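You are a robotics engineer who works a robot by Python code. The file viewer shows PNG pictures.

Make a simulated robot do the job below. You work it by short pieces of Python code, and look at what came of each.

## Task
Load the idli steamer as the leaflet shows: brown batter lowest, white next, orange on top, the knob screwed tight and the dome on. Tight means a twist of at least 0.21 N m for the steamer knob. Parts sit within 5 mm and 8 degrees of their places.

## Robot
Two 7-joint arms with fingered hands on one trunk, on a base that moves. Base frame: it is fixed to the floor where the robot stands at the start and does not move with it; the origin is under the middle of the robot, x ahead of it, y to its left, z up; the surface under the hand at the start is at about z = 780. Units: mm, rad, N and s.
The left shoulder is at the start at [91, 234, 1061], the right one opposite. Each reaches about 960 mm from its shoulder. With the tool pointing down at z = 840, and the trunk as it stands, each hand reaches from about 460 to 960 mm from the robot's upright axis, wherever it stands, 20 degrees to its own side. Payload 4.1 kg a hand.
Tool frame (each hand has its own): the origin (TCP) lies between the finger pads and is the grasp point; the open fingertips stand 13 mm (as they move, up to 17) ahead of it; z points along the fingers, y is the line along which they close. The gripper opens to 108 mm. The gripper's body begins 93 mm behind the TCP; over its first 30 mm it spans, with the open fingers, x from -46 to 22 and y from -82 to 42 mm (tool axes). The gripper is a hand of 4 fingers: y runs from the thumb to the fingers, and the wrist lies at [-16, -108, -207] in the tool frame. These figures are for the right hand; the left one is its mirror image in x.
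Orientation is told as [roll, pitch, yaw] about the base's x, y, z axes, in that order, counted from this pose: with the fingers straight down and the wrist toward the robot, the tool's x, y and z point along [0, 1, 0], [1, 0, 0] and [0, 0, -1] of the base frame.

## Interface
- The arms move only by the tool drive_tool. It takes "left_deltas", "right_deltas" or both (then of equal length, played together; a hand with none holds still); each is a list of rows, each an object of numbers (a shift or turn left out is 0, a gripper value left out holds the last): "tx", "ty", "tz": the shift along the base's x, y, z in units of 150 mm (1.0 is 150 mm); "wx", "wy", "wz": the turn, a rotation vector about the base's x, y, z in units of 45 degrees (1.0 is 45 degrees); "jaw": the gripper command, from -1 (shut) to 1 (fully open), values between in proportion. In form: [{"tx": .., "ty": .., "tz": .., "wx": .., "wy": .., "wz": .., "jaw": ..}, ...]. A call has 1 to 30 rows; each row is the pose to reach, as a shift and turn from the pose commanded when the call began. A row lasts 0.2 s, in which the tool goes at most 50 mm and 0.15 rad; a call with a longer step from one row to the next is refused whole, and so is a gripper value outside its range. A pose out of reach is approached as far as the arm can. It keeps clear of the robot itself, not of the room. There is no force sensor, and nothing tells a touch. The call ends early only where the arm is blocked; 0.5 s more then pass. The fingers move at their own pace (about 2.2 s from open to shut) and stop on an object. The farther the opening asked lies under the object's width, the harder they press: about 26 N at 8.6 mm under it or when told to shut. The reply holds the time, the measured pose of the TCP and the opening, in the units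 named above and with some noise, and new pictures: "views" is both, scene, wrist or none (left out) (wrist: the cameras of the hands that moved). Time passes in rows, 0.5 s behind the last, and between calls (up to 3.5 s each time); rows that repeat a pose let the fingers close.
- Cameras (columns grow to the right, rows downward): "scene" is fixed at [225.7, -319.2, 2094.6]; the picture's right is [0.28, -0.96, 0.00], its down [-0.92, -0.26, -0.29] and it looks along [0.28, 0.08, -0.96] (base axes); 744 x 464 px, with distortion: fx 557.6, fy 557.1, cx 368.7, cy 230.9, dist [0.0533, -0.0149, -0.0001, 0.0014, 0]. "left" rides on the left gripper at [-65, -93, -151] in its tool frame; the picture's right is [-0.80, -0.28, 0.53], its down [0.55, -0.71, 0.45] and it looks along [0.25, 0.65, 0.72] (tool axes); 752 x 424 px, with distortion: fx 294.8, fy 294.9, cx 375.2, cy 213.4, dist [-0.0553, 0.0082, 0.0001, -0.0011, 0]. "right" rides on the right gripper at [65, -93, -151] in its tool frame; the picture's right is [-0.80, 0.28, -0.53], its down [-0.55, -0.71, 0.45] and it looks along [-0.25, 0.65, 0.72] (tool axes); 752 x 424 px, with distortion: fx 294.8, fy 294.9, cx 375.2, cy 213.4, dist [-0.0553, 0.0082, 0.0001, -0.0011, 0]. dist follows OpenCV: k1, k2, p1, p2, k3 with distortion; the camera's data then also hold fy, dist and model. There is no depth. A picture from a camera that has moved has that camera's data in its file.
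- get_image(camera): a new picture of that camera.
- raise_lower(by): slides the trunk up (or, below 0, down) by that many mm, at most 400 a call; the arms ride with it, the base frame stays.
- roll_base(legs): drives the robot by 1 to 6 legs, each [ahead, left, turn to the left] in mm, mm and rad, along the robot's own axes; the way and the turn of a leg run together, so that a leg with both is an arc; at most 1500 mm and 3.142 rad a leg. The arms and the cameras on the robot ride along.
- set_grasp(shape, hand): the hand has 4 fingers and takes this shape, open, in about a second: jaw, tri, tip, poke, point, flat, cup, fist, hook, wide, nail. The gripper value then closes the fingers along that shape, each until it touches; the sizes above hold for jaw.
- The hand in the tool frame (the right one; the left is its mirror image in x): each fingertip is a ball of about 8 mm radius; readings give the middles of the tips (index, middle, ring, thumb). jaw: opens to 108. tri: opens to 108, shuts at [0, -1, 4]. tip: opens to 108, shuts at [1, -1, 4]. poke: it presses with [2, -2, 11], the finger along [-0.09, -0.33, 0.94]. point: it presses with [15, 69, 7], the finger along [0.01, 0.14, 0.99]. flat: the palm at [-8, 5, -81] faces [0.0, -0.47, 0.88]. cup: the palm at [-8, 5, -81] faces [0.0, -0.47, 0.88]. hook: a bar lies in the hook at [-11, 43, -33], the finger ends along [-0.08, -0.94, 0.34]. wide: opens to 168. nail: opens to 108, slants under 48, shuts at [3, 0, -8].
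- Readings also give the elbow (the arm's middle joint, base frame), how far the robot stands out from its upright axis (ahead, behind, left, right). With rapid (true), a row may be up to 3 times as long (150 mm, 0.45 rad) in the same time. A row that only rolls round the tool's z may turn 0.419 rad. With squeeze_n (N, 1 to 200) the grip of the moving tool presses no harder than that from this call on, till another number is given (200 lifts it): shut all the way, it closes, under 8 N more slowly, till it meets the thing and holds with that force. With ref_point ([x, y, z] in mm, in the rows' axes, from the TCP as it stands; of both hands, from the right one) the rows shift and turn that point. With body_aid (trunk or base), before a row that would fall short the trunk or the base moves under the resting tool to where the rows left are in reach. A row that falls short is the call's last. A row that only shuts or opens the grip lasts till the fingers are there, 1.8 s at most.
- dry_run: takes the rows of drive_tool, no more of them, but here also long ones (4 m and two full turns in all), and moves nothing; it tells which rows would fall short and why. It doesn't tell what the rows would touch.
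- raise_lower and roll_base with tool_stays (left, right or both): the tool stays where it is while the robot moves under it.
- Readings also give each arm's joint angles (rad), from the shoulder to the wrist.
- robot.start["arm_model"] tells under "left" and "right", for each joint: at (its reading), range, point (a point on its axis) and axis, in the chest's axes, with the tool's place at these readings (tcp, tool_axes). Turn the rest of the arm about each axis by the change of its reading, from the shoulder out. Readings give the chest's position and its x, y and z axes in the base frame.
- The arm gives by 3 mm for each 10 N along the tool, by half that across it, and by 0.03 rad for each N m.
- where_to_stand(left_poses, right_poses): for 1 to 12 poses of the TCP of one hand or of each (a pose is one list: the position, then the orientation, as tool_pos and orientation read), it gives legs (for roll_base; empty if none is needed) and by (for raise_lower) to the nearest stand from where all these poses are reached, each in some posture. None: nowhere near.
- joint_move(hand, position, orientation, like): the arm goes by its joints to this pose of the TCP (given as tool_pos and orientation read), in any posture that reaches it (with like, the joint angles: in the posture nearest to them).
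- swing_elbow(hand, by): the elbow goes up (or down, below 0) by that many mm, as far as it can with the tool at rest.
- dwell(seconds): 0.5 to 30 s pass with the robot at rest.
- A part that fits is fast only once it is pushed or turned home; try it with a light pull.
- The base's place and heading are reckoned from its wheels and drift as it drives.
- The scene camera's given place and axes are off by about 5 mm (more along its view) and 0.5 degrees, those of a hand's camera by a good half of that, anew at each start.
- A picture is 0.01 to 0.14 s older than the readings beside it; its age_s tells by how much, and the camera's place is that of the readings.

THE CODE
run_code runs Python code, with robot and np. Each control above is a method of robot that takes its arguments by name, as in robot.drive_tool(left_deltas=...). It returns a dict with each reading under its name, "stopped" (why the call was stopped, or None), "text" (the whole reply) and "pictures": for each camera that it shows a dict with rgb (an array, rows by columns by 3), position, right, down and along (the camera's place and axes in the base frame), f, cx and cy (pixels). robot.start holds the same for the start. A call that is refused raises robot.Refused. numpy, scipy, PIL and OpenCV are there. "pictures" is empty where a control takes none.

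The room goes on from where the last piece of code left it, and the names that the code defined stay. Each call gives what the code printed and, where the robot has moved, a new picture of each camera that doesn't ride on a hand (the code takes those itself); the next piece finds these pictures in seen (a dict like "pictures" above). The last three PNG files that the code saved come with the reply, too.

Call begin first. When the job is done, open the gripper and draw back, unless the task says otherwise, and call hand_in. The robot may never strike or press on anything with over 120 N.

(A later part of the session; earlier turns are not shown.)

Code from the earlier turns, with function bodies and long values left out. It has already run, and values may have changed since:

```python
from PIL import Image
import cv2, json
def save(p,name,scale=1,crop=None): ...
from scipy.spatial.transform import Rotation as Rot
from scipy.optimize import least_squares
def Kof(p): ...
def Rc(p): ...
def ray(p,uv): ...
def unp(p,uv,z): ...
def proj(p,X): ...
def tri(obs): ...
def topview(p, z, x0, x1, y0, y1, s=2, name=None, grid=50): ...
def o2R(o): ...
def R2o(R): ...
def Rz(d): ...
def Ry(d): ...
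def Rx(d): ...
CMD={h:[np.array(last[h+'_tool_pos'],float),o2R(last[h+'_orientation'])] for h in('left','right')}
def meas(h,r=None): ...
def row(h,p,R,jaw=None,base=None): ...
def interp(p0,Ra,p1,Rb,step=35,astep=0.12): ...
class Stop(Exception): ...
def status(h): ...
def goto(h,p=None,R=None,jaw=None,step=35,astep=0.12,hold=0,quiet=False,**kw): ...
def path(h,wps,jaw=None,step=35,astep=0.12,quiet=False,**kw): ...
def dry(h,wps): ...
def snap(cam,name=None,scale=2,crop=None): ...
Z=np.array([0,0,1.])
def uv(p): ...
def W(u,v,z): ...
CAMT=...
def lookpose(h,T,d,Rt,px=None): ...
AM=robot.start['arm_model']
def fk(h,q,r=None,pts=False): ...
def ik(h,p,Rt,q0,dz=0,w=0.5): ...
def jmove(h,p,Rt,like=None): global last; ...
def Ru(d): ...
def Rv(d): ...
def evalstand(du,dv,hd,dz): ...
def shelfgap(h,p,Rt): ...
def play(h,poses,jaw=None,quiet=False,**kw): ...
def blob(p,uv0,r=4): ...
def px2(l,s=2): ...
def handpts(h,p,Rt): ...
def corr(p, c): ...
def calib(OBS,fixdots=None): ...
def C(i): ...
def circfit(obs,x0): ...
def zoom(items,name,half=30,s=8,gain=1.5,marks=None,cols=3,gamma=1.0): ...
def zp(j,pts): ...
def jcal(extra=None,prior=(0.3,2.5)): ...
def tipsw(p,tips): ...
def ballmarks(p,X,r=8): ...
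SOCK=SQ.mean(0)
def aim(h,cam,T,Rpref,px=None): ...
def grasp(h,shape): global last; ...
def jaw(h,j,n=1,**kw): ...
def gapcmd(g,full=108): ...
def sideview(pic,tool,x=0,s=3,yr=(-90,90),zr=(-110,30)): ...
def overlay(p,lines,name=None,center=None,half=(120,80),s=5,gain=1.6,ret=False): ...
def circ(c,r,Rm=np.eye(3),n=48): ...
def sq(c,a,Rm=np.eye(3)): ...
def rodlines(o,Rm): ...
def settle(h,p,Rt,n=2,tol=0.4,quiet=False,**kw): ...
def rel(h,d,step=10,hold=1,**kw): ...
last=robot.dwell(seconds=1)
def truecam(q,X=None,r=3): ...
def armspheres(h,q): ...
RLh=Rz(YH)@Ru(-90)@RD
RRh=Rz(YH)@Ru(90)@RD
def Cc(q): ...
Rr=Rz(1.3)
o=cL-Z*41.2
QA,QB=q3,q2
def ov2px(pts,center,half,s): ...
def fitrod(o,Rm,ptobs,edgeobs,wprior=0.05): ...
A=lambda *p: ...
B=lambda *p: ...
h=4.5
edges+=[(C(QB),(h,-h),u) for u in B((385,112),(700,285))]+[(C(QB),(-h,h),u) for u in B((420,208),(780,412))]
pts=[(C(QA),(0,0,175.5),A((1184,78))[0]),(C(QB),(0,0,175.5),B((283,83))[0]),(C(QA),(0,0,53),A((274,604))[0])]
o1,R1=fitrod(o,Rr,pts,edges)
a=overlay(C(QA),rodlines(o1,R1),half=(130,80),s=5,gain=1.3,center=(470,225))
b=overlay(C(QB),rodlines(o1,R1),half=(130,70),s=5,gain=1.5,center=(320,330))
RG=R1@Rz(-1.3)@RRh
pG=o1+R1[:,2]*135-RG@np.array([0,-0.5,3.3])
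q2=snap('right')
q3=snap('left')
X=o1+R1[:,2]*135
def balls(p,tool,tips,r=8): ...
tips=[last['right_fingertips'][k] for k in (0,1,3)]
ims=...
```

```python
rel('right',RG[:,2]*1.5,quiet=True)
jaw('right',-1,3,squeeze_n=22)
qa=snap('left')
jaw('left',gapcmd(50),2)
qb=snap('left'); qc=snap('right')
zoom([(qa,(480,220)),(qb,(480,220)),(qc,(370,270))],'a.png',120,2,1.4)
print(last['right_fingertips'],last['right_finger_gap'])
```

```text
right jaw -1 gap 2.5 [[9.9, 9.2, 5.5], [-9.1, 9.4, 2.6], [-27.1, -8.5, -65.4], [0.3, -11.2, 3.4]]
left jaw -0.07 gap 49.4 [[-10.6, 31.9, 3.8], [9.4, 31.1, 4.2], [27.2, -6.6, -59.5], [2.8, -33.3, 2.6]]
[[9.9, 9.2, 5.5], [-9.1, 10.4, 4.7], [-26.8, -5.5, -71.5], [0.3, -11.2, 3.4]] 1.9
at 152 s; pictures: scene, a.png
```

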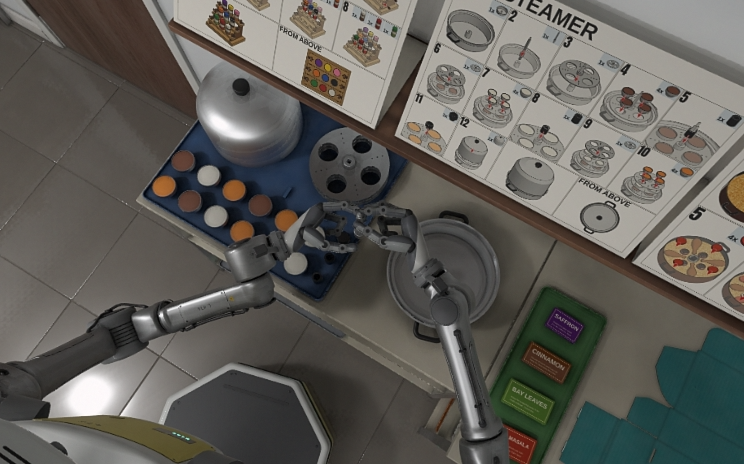

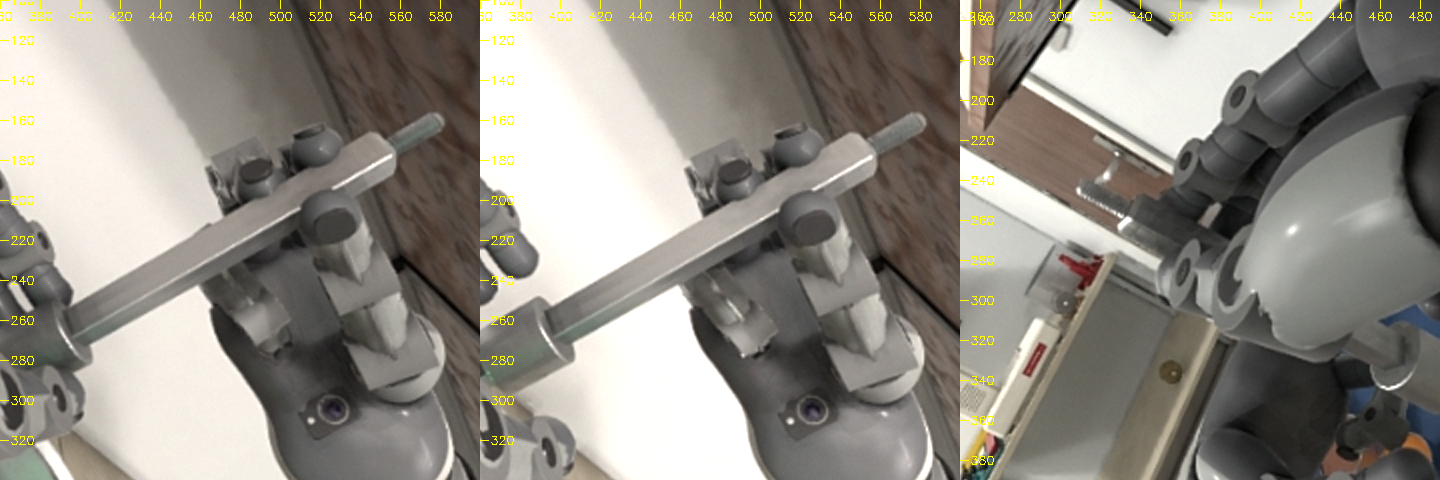

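```python
goto('left',CMD['left'][0]-RLh[:,2]*70,step=15,hold=1)
QH=snap('left','a.png')
def handsph(h,p,Rt,gap=60):
    sg=1 if h=='right' else -1; y=gap/2+8
    c=[([9,y,3],11),([-10,y,3],11),([-28,y,0],11),([-2,-y,2],11),([5,y+12,-35],16),([-24,y+12,-35],16),([-5,-y-6,-25],14),([-5,-45,-60],20),([-12,15,-95],36),([-12,-35,-115],40),([-16,-65,-150],45),([-16,-108,-207],58),([65,-93,-151],24),([30,-80,-150],18)]
    return [(p+Rt@(np.array(a,float)*[sg,1,1]),r) for a,r in c]
def armsph(h,q,gap=60):
    a,b=fk(h,q); d=armspheres(h,q); S=handsph(h,a,b,gap)
    e,fe=W(*d['elbow']),W(*d['foreend'])
    for t in np.linspace(0,1,6): S.append((e+(fe-e)*t,62 if t==0 else 48))
    return S
ENV=dict(pot=(uv(SOCK)[:2],133,843),dome=((738,335),127,955),domek=((738,335),22,980),plates=((751.4,60.6),100,840))
BOX=[((418,900),(-1500,480),790),((445,590),(20,470),815),((445,615),(-35,20),818),((400,760),(-620,-430),835)]
def envgap(S,skip=()):
    best=(1e9,None)
    for c,r in S:
        a=uv(c)
        for k,(cc,rr,zz) in ENV.items():
            if k in skip: continue
            dr=np.hypot(a[0]-cc[0],a[1]-cc[1])-rr; dz=a[2]-zz
            g=(np.hypot(max(dr,0),max(dz,0)) if max(dr,dz)>0 else max(dr,dz))-r
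            if g<best[0]: best=(g,k)
        for j,(ur,vr,zz) in enumerate(BOX):
            d=np.array([max(ur[0]-a[0],a[0]-ur[1]),max(vr[0]-a[1],a[1]-vr[1]),a[2]-zz])
            g=(np.linalg.norm(np.maximum(d,0)) if d.max()>0 else d.max())-r
            if g<best[0]: best=(g,'box%d'%j)
        for g,k in ((853-a[0]-r,'wall'),(np.hypot(max(0,680-a[0]),max(0,1190-a[2]))-r,'shelf')):
            if g<best[0]: best=(g,k)
    return best
def pairgap(S1,S2):
    A=np.array([c for c,r in S1]);B=np.array([c for c,r in S2]);ra=np.array([r for c,r in S1]);rb=np.array([r for c,r in S2])
    return (np.linalg.norm(A[:,None]-B[None],axis=2)-ra[:,None]-rb[None]).min()
def findview(h,cam,T,others,pxs=None,q0=None,gap=20,top=3):
    pxs=pxs or ([(500,200),(560,200),(620,220),(560,300),(520,110)] if h=='left' else [(252,200),(192,200),(132,220),(192,300),(232,110)])
    q0=np.array(last[h+'_joint angles']) if q0 is None else q0; lo,hi=np.array(AM[h]['range']).T
    t=np.array(T,float)-cam; t/=np.linalg.norm(t); out=[]
    for px in pxs:
        p0,R0_=aim(h,cam,T,CMD[h][1],px)
        for roll in range(-180,180,20):
            Rt=Rot.from_rotvec(t*np.radians(roll)).as_matrix()@R0_; p=cam-Rt@CAMT[h][0]
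            S=handsph(h,p,Rt,gap); g=min(envgap(S)[0],pairgap(S,others) if others else 1e9)
            if g<15: continue
            q,e=ik(h,p,Rt,q0)
            if e>1: continue
            m=min((q-lo).min(),(hi-q).min()); ang=np.degrees(Rot.from_matrix(Rt@CMD[h][1].T).magnitude())
            out.append((min(g,45)+40*min(m,0.4)-0.15*ang-0.03*abs(px[0]-375),g,m,ang,px,p,Rt,q))
    out.sort(key=lambda x:-x[0])
    for o_ in out[:top]: print('gap %.0f margin %.2f turn %.0f'%o_[1:4],o_[4],uv(o_[5]),np.degrees(R2o(o_[6])),o_[7])
    return out
print(last['left_joint angles'])
OTH=[]
for dz in (106,140,200):
    OTH+=handsph('right',SOCK+[0,0,dz],RRh,10)
OTH+=[(SOCK+[0,0,z],14) for z in range(0,240,20)]
v1=findview('left',SOCK+[10,190,130],SOCK+[0,0,30],OTH)
v2=findview('left',SOCK+[-190,40,130],SOCK+[0,0,30],OTH)
```

```text
left t=154 pos [ 533.1 -138.9  985.4] err [-0.36 -0.26  0.4 ] rot err deg [0.04 0.12 0.02] gap 49.4 stopped None
[0.419, 0.218, -0.845, 1.826, -0.003, -0.354, 2.028]
gap 35 margin 0.01 turn 130 (520, 110) [ 546.78 -264.24  958.07] [ 113.53   47.28 -152.15] [ 0.68 -0.39 -0.51  1.29  1.15 -1.13  2.87]
gap 24 margin 0.07 turn 114 (520, 110) [ 517.25 -255.8   931.32] [ 130.25   62.24 -147.73] [ 0.67 -0.33 -0.57  1.29  1.2  -1.19  2.52]
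gap 23 margin 0.12 turn 146 (520, 110) [ 715.62 -212.68  924.75] [  49.62  -16.28 -116.32] [ 1.35 -0.28 -1.49  0.33 -0.11  0.44  0.58]
gap 50 margin 0.01 turn 114 (560, 200) [ 582.96 -172.55  915.03] [ 26.49 -36.49 -23.6 ] [ 1.11 -0.39 -1.48  0.98 -0.31 -1.55  1.38]
gap 47 margin 0.01 turn 127 (520, 110) [ 568.69 -155.67  907.01] [ 39.8  -20.04 -26.89] [ 1.54 -0.39 -1.79  1.06  0.5  -1.64  1.43]
gap 57 margin 0.01 turn 117 (620, 220) [ 582.05 -166.99  939.91] [ 30.71 -43.89 -24.5 ] [ 1.14 -0.39 -1.54  0.98 -0.38 -1.62  1.43]
at 153 s; pictures: scene, a.png
```

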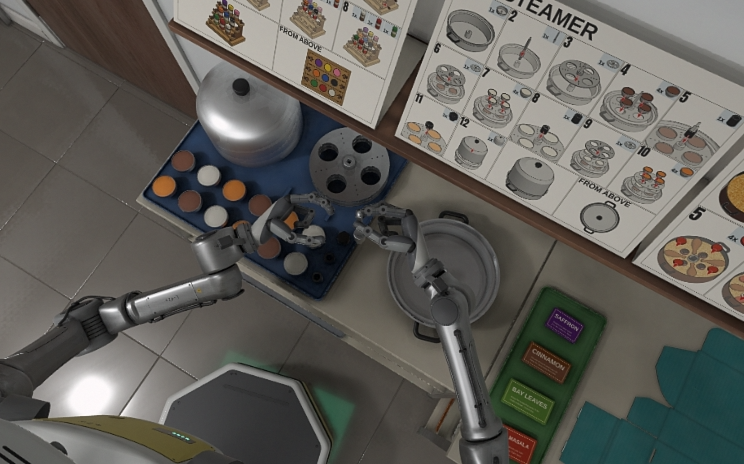

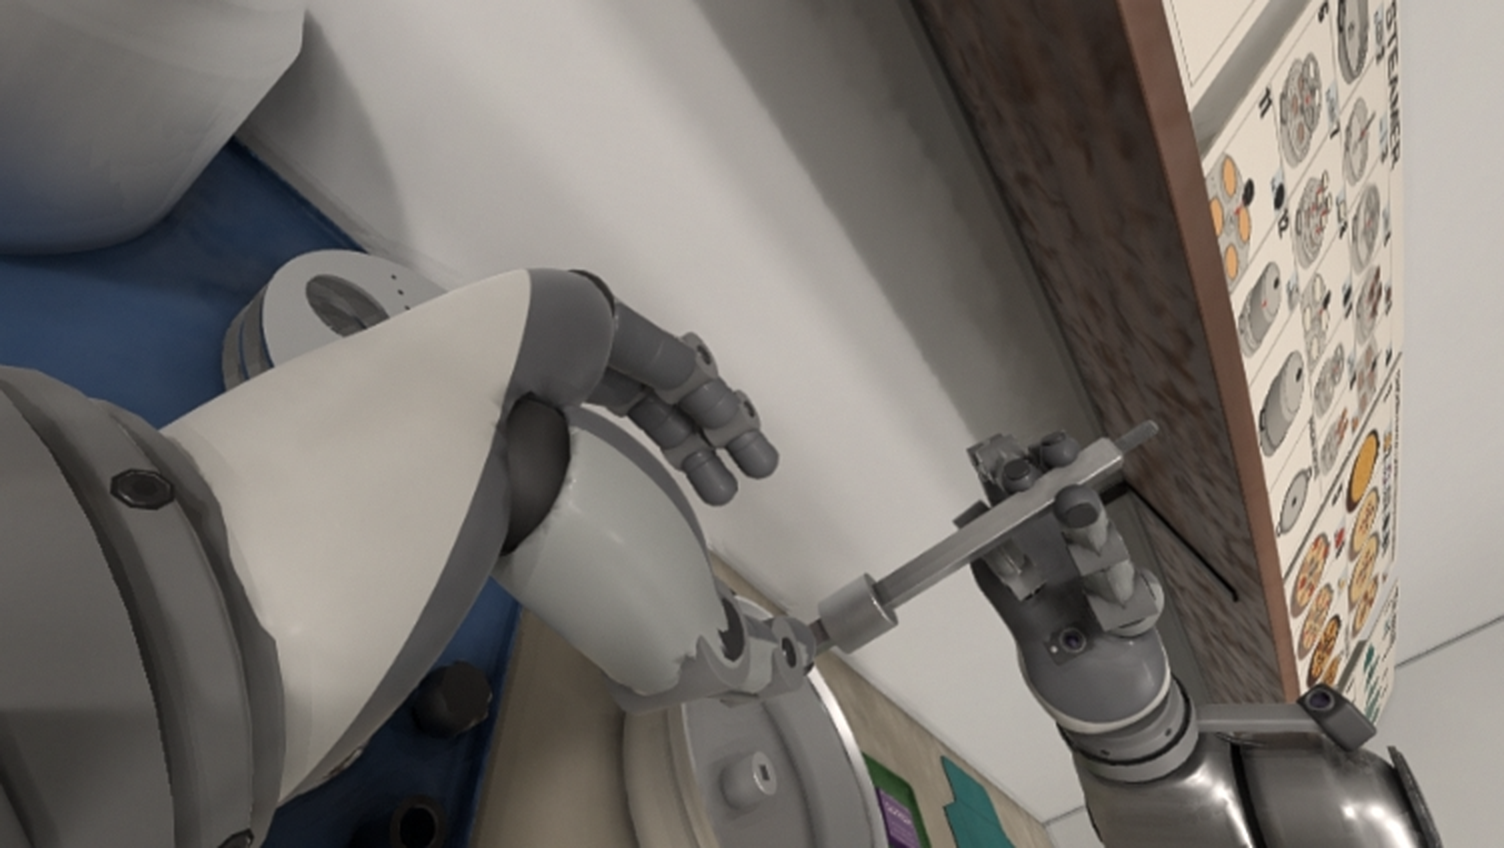

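```python
# rod pose in the right tool frame
oT=CMD['right'][1].T@(o1-CMD['right'][0]); RT=CMD['right'][1].T@R1
def tool_for(o,Rm,oT,RT):
    Rt=Rm@RT.T; return o-Rt@oT,Rt
RS=Rz(1.3)
p,Rt=tool_for(SOCK+[0,0,120],RS,oT,RT); goto('right',p,Rt,step=25,quiet=True)
p,Rt=tool_for(SOCK+[0,0,45],RS,oT,RT); goto('right',p,Rt,step=15,hold=2); print(last['right_joint angles'],envgap(armsph('right',last['right_joint angles'],10)))
q2=snap('right','a.png')
v1=findview('left',SOCK+[-30,250,140],SOCK+[0,0,30],OTH,top=5)
v2=findview('left',SOCK+[-150,170,130],SOCK+[0,0,30],OTH,top=5)
```

```text
right t=158 pos [ 536.4 -411.   993.9] err [ 0.2   1.81 -1.16] rot err deg [ 0.24 -0.05  0.13] gap 2.7 stopped None
[0.155, 0.984, 0.136, 1.429, 2.431, -1.107, 0.195] (np.float64(87.71121655789057), 'box3')
gap 59 margin 0.34 turn 84 (560, 300) [ 670.57 -154.15  928.28] [-13.93 -51.94 -63.67] [ 0.99 -0.06 -1.06  0.79 -0.2   0.39  1.17]
gap 56 margin 0.41 turn 89 (620, 220) [ 692.36 -117.5   912.87] [ -3.12 -45.38 -60.21] [ 0.97  0.01 -1.08  0.93 -0.39  0.08  1.29]
gap 57 margin 0.43 turn 106 (560, 200) [ 680.24 -140.22  921.42] [ 16.86 -41.07 -85.02] [ 1.08  0.03 -1.2   0.89 -0.42  0.2   1.19]
gap 57 margin 0.43 turn 124 (500, 200) [ 660.56 -163.12  921.19] [  30.92  -31.29 -105.42] [ 1.18  0.02 -1.32  0.85 -0.47  0.33  1.11]
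gap 52 margin 0.34 turn 103 (560, 300) [ 656.3  -171.35  953.23] [ 16.32 -53.04 -95.94] [ 1.04 -0.06 -1.09  0.78 -0.26  0.51  0.97]
gap 56 margin 0.35 turn 87 (560, 300) [ 619.14 -165.76  925.99] [ -4.89 -53.17 -38.73] [ 0.81 -0.05 -1.19  1.2  -0.96 -0.55  1.76]
gap 49 margin 0.40 turn 106 (560, 200) [ 619.75 -145.55  916.08] [ 20.78 -40.67 -54.31] [ 0.98 -0.   -1.37  1.32 -0.49 -0.84  1.28]
gap 51 margin 0.40 turn 124 (520, 110) [ 618.31 -126.1   909.29] [ 37.21 -24.17 -61.02] [ 1.17 -0.01 -1.51  1.38 -0.16 -1.09  1.  ]
gap 74 margin 0.39 turn 108 (620, 220) [ 622.1  -139.38  942.32] [ 25.97 -47.98 -55.89] [ 0.92 -0.02 -1.31  1.31 -0.72 -0.84  1.34]
gap 47 margin 0.40 turn 124 (560, 200) [ 619.74 -168.23  945.01] [ 43.05 -35.33 -76.28] [ 1.11  0.   -1.46  1.32 -0.49 -0.81  1.11]
at 158 s; pictures: scene, a.png
```

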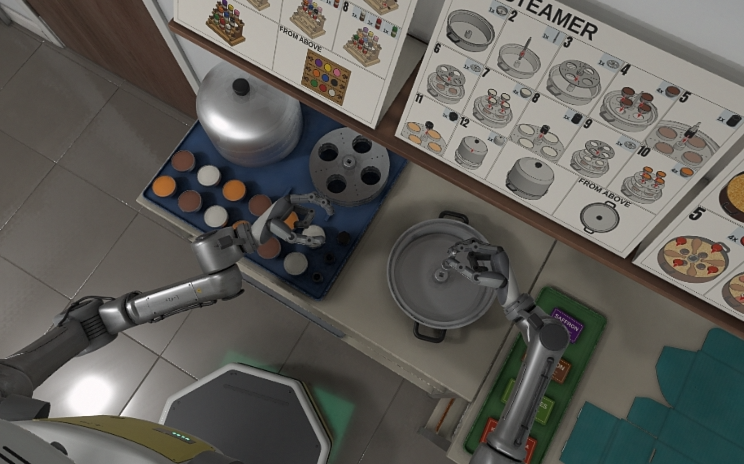

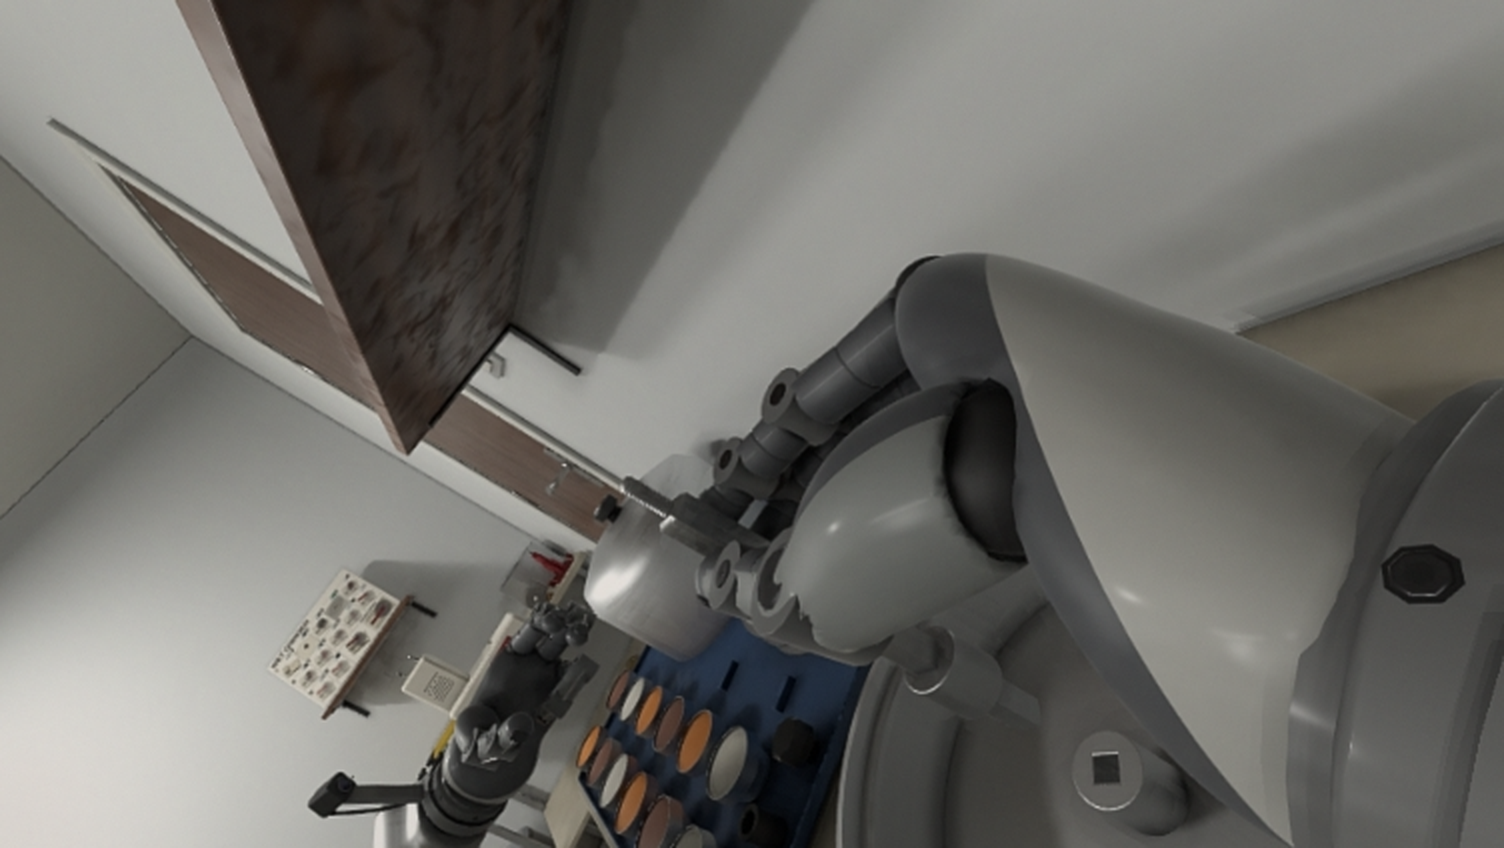

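```python
def check(h,wps,gap=60,others=None,skip=()):
    p0,Ra=CMD[h]; q=np.array(last[h+'_joint angles']); worst=(1e9,None); pg=1e9
    oh='left' if h=='right' else 'right'
    O=armsph(oh,last[oh+'_joint angles'],last[oh+'_finger_gap'])+(others or [])
    for p,Rt in wps:
        for a,b in interp(p0,Ra,np.array(p,float),Rt,30,0.15):
            q,e=ik(h,a,b,q); S=armsph(h,q,gap)
            g=envgap(S,skip); worst=min(worst,g,key=lambda x:x[0]); pg=min(pg,pairgap(S,O))
        p0,Ra=np.array(p,float),Rt
    print('env gap %.0f %s, other arm %.0f'%(worst[0],worst[1],pg),'|',dry(h,wps).split('\n')[0][:250])
    return worst[0],pg
jaw('left',gapcmd(15),2)
pv,Rv_=v2[0][5],v2[0][6]
wps=[(W(560,-60,990),Rv_),(pv,Rv_)]
g=check('left',wps,20,OTH)
if min(g)>15:
    path('left',wps+[(pv,Rv_)]); 
    p,Rt=tool_for(SOCK+[0,0,15],RS,oT,RT); goto('right',p,Rt,step=10,hold=2)
    q2=snap('right'); q3=snap('left','a.png')
    a=overlay(C(q2),rodlines(SOCK+[0,0,15],RS)+[sq(SOCK,10.5,RS)],half=(70,60),s=6,gain=2,center=(505,355))
    b=overlay(C(q3),rodlines(SOCK+[0,0,15],RS)+[sq(SOCK,10.5,RS)],half=(70,60),s=6,gain=1.4,center=proj(C(q3),SOCK+[0,0,25]))
    Image.fromarray(np.hstack([a,b])).save('b.png')
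```

```text
left jaw -0.72 gap 16.0 [[-9.0, 13.5, 4.0], [10.5, 13.6, 4.2], [27.7, -8.1, -60.3], [0.1, -16.7, 2.1]]
env gap 33 box2, other arm 59 | every row is in reach
left t=164 pos [ 558.3 -313.5  925.7] err [-0.71  0.05 -0.29] rot err deg [ 0.03 -0.1   0.05] gap 15.4 stopped None
right t=166 pos [ 536.1 -411.9  964.6] err [-0.1   0.91 -0.46] rot err deg [ 0.36 -0.05  0.08] gap 3.0 stopped None
at 166 s; pictures: scene, a.png, b.png
```

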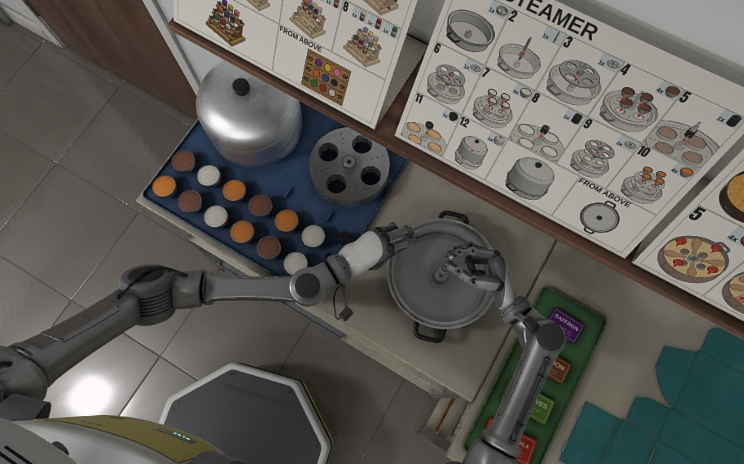

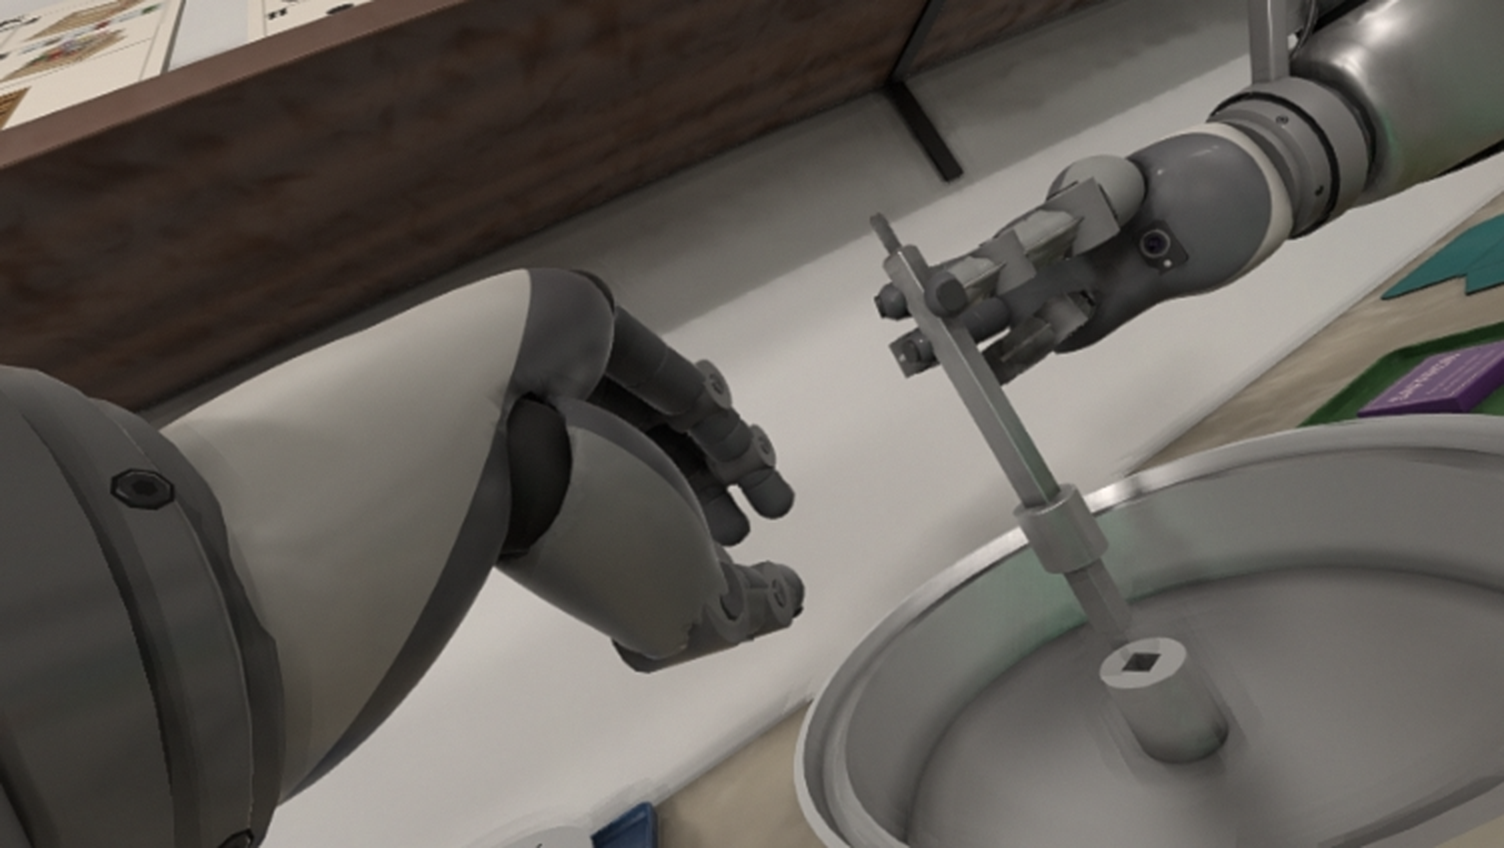

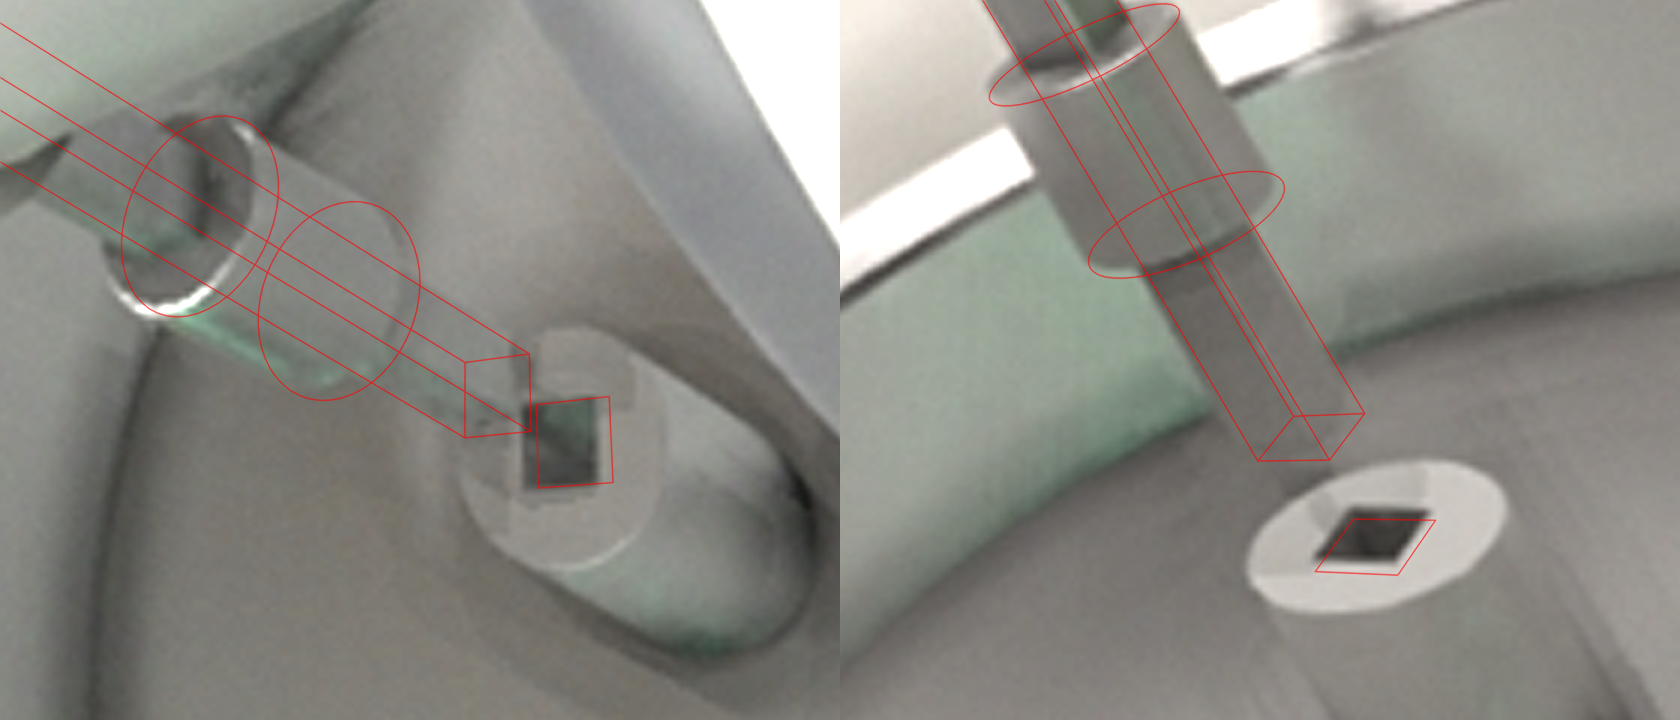

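```python
def enh(p,box=None,sig=6,k=2.5):
    q=dict(p); f=p['rgb'].astype('f4'); f=cv2.GaussianBlur(f,(0,0),0.5); bl=cv2.GaussianBlur(f,(0,0),sig)
    q['rgb']=np.clip(110+(bl-110)*0.5+(f-bl)*k,0,255).astype('u1'); return q
def snapavg(cam,n=4):
    ps=[snap(cam) for i in range(n)]; q=ps[-1]; q['rgb']=np.mean([p['rgb'] for p in ps],0).round().astype('u1'); return q
SOCK2=SOCK+[0,0,1.5]
p,Rt=tool_for(SOCK2+[0,0,4],RS,oT,RT); goto('right',p,Rt,step=5,hold=2)
q2=snapavg('right'); q3=snapavg('left')
ln=rodlines(SOCK2+[0,0,4],RS)+[sq(SOCK2,10.5,RS)]
ims=[]
for q,k in ((q2,4),(q3,3)):
    c=proj(C(q),SOCK2+[0,0,20])
    ims.append(np.vstack([overlay(enh(C(q),k=k),[l+[0,0,1000] for l in ln[:1]],half=(50,40),s=8,gain=1,center=c),overlay(enh(C(q),k=k),ln,half=(50,40),s=8,gain=1,center=c)]))
Image.fromarray(np.hstack(ims)).save('a.png')
a=overlay(enh(C(q3),k=1.5),ln,half=(90,130),s=4,gain=1,center=proj(C(q3),SOCK2+[0,0,90])); b=overlay(enh(C(q2),k=1.5),ln,half=(130,130),s=4,gain=1,center=proj(C(q2),SOCK2+[0,0,90]))
Image.fromarray(np.hstack([a,b])).save('b.png')
```

```text
right t=167 pos [ 536.5 -413.3  956. ] err [ 0.3  -0.49  0.44] rot err deg [ 0.36 -0.05  0.08] gap 3.0 stopped None
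code34:10: RuntimeWarning: invalid value encountered in cast
  cv2.polylines(ov,[np.round(u*16).astype('i4')],False,(255,0,0),1,cv2.LINE_AA,4)
at 167 s; pictures: scene, a.png, b.png
```

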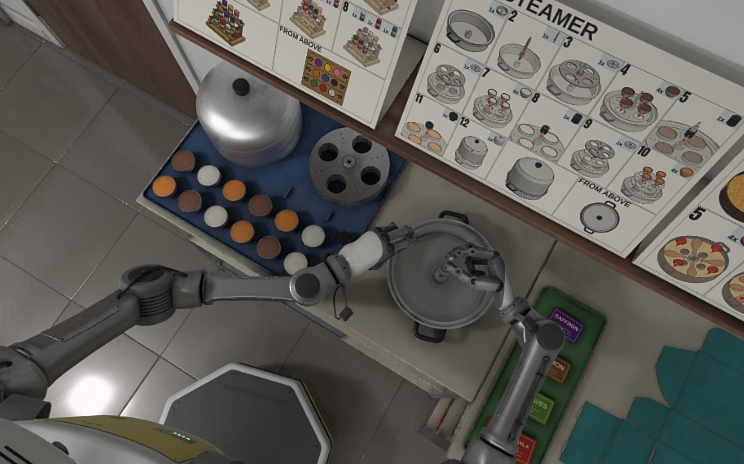

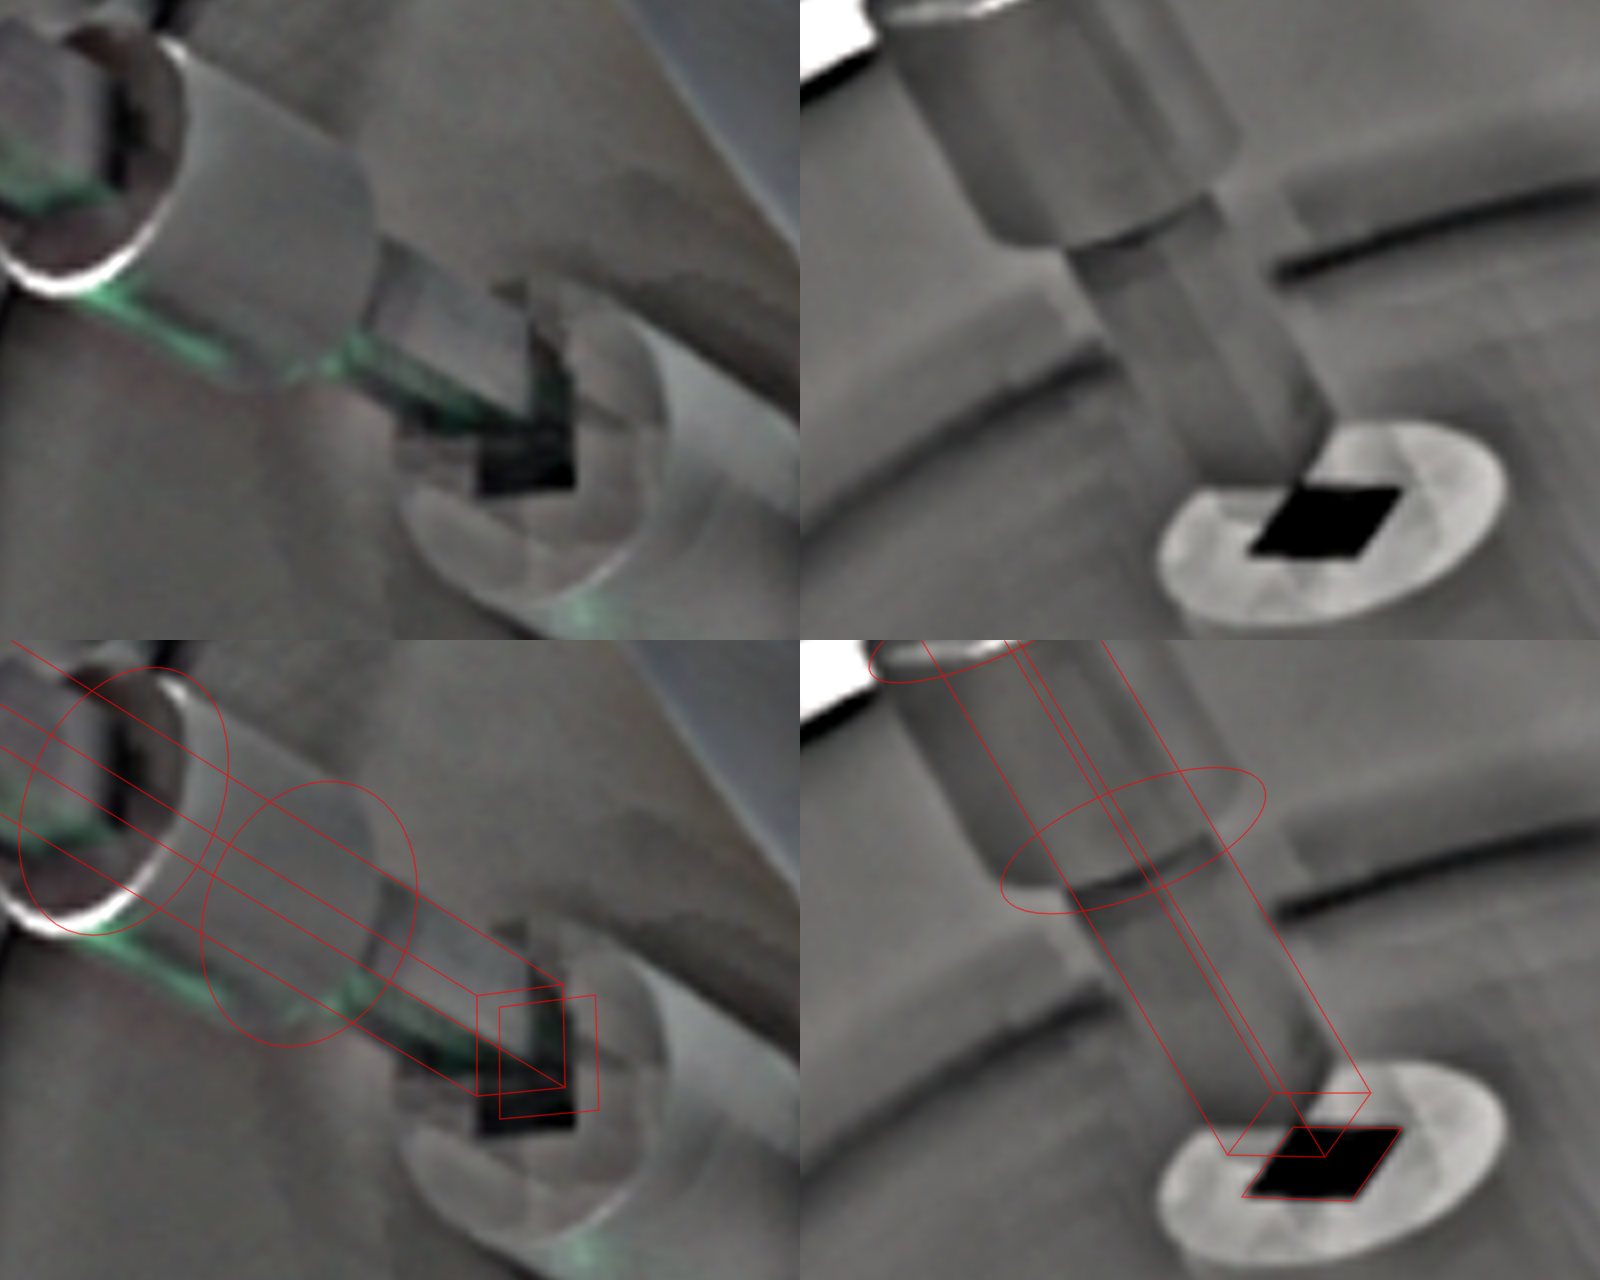

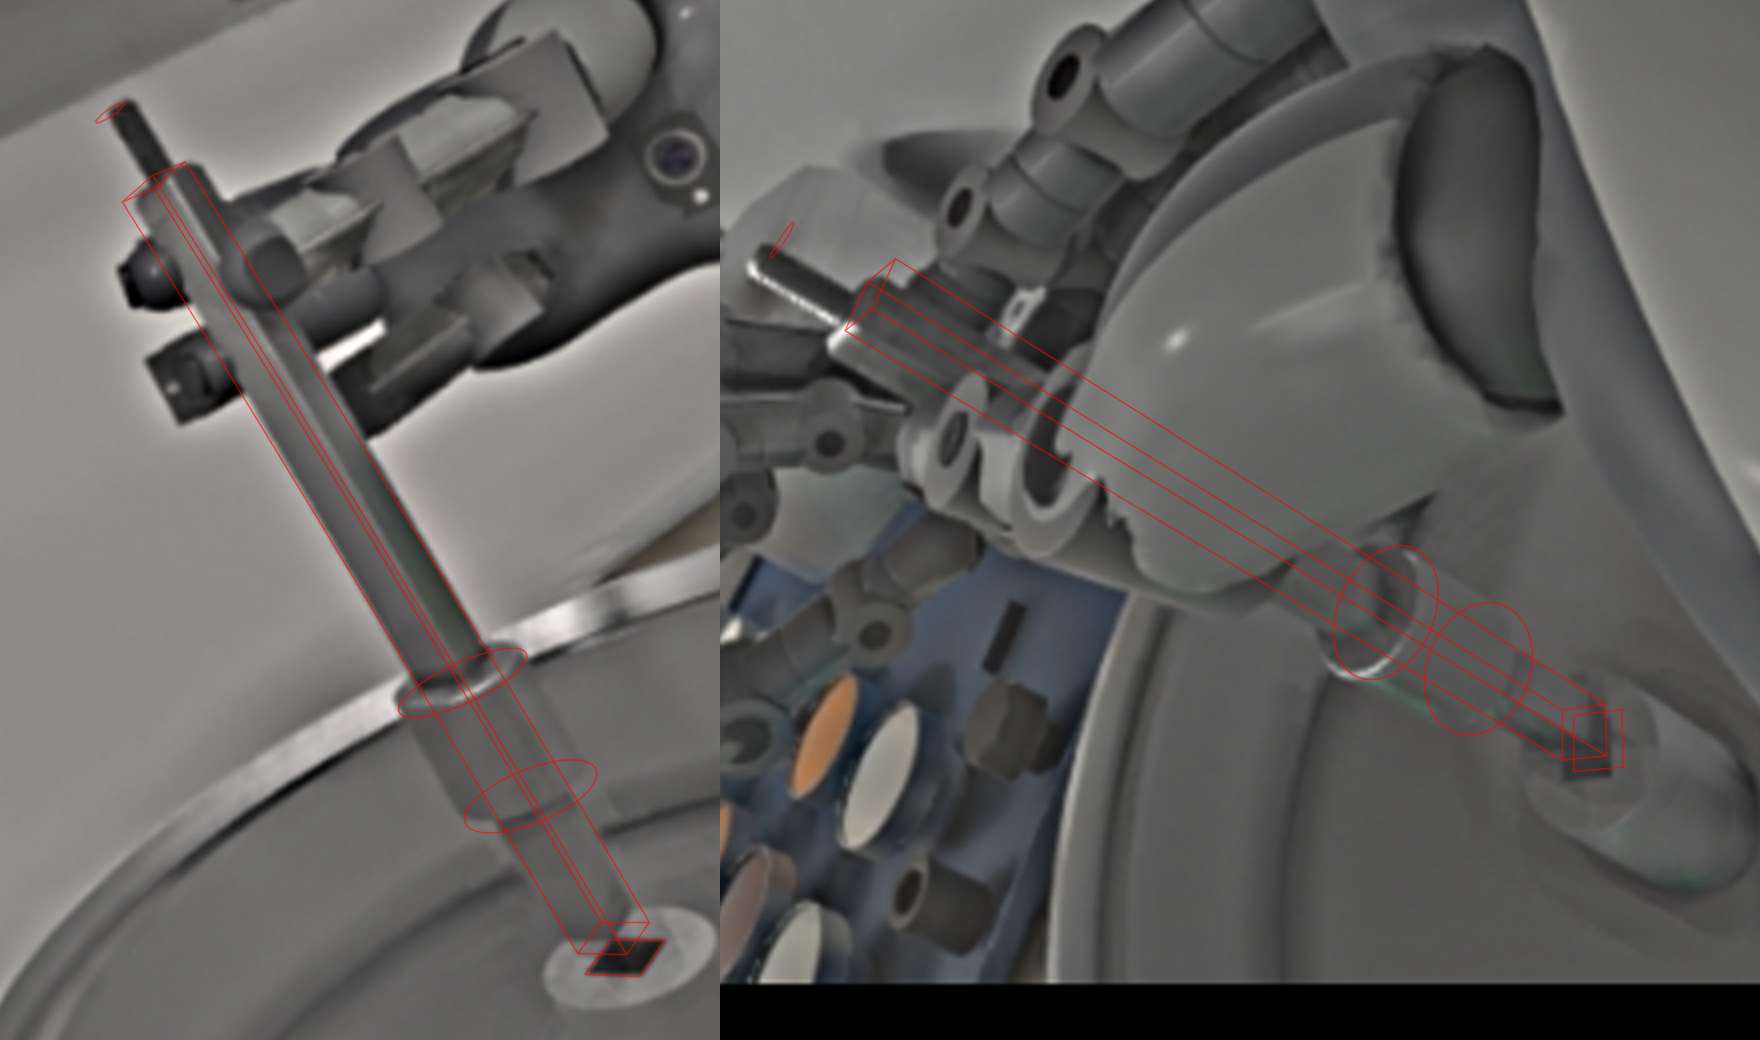

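```python
def anchor(p,Xs,us):
    # slide the camera across its view so that the known points fall on their pixels
    Xs=np.array(Xs,float).reshape(-1,3); us=np.array(us,float).reshape(-1,2)
    d=Xs.mean(0)-p['position']; d/=np.linalg.norm(d); a=np.cross(d,Z); a/=np.linalg.norm(a); b=np.cross(d,a)
    def mk(x): q=dict(p); q['position']=p['position']+a*x[0]+b*x[1]; return q
    s=least_squares(lambda x:(proj(mk(x),Xs)-us).ravel(),[0,0]); print('anchor',s.x,np.abs(s.fun).max().round(2)); return mk(s.x)
cR=proj(C(q2),SOCK2+[0,0,20]); cLf=proj(C(q3),SOCK2+[0,0,20])
A=lambda *p: ov2px(p,cR,(50,40),8); B=lambda *p: ov2px(p,cLf,(50,40),8)
A2=lambda *p: ov2px(p,proj(C(q2),SOCK2+[0,0,90]),(130,130),4); B2=lambda *p: ov2px(p,proj(C(q3),SOCK2+[0,0,90]),(90,130),4)
hs=sq(SOCK2,10.3,RS)  # (+,+),(+,-),(-,-),(-,+)
pr=anchor(C(q2),[hs[3],hs[2]],A((477,497),(576,488)))
pl=anchor(C(q3),[hs[0],hs[3],hs[2],hs[1]],B((447,556),(557,560),(604,488),(497,486)))
h=4.5
pts=[(pr,(-h,-h,0.5),A((529,422))[0]),(pr,(h,-h,0.5),A((527,324))[0]),(pr,(0,0,53),A((87,159))[0]),(pr,(0,0,175.5),A2((37,253))[0]),
     (pl,(h,h,0.5),B((397,488))[0]),(pl,(-h,h,0.5),B((497,487))[0]),(pl,(-h,-h,0.5),B((537,420))[0]),(pl,(0,0,175.5),B2((120,103))[0]),(pl,(0,0,53),B2((457,676))[0])]
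edges=[(pl,(h,h),u) for u in B2((245,392),(415,680))]+[(pl,(-h,h),u) for u in B2((340,462),(452,660))]+[(pl,(-h,-h),u) for u in B2((368,440),(484,642))]
o2,R2=fitrod(SOCK2+[0,0,4],RS,pts,edges); print(o2-SOCK2,Rot.from_matrix(R2).as_euler('xyz',degrees=True))
```

```text
anchor [2.56 0.97] 0.16
anchor [-0.35 -0.11] 0.22
res [ 0.7  0.3  0.   0.3  0.6 -0.5 -0.   0.   0.6  0.1 -0.1  0.3 -0.2  1.2 -0.8 -1.3 -0.5 -0.7 -1.1 -0.4  0.2 -0.2  1.1  0.8]
[ 2.59 -0.6   5.55] [ 0.11 -1.44  4.14]
at 167 s; pictures: none, as the robot has not moved
```

```python
R2=Rz(-1.0)@R2
oT=CMD['right'][1].T@(o2-CMD['right'][0]); RT=CMD['right'][1].T@R2
p,Rt=tool_for(SOCK2+[0,0,2.5],RS,oT,RT); goto('right',p,Rt,step=3,hold=2)
def look2(X,name,half=(50,40),s=8,ks=(3,2.5)):
    qs=[snapavg('right',3),snapavg('left',3)]; ims=[]
    for q,k in zip(qs,ks):
        c=proj(C(q),X); e=enh(q,k=k)
        x0,y0=int(c[0]-half[0]),int(c[1]-half[1]); M=np.array([[s,0,-x0*s+(s-1)/2],[0,s,-y0*s+(s-1)/2]],float)
        ims.append(cv2.warpAffine(e['rgb'],M,(2*half[0]*s,2*half[1]*s),flags=cv2.INTER_CUBIC))
    Image.fromarray(np.hstack(ims)).save(name); return qs
q2,q3=look2(SOCK2+[0,0,12],'a.png')
```

```text
right t=168 pos [ 535.9 -411.9  953.1] err [-1.03 -0.08  0.58] rot err deg [ 0.11 -0.06  0.08] gap 3.0 stopped None
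at 168 s; pictures: scene, a.png
```

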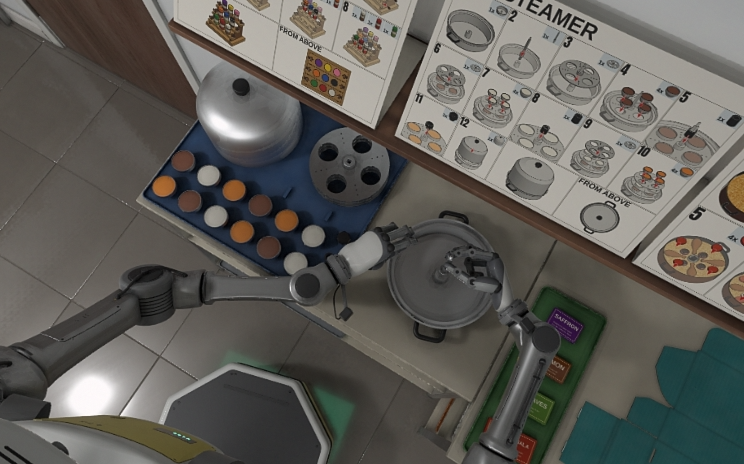

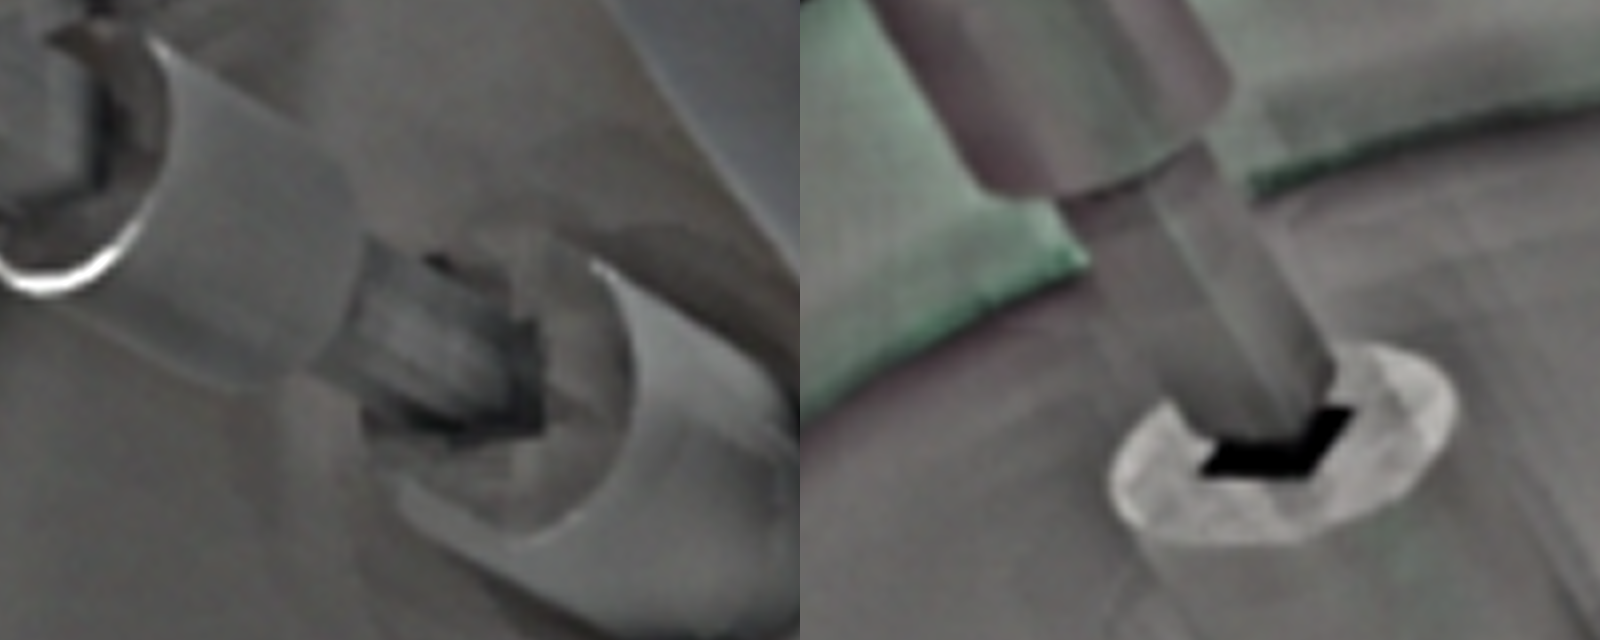

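```python
rel('right',[0.4,0.35,0],quiet=True)
rel('right',[0,0,-7],step=1.5,hold=1); print(last['right_fingertips'])
q2,q3=look2(SOCK2+[0,0,12],'a.png')
```

```text
right t=171 pos [ 536.7 -410.8  945.4] err [-0.63  0.67 -0.12] rot err deg [ 0.22 -0.07  0.08] gap 3.9 stopped None
[[9.5, 8.4, 4.8], [-10.8, 9.1, 2.5], [-26.8, -5.5, -71.5], [0.1, -11.2, 2.6]]
at 171 s; pictures: scene, a.png
```

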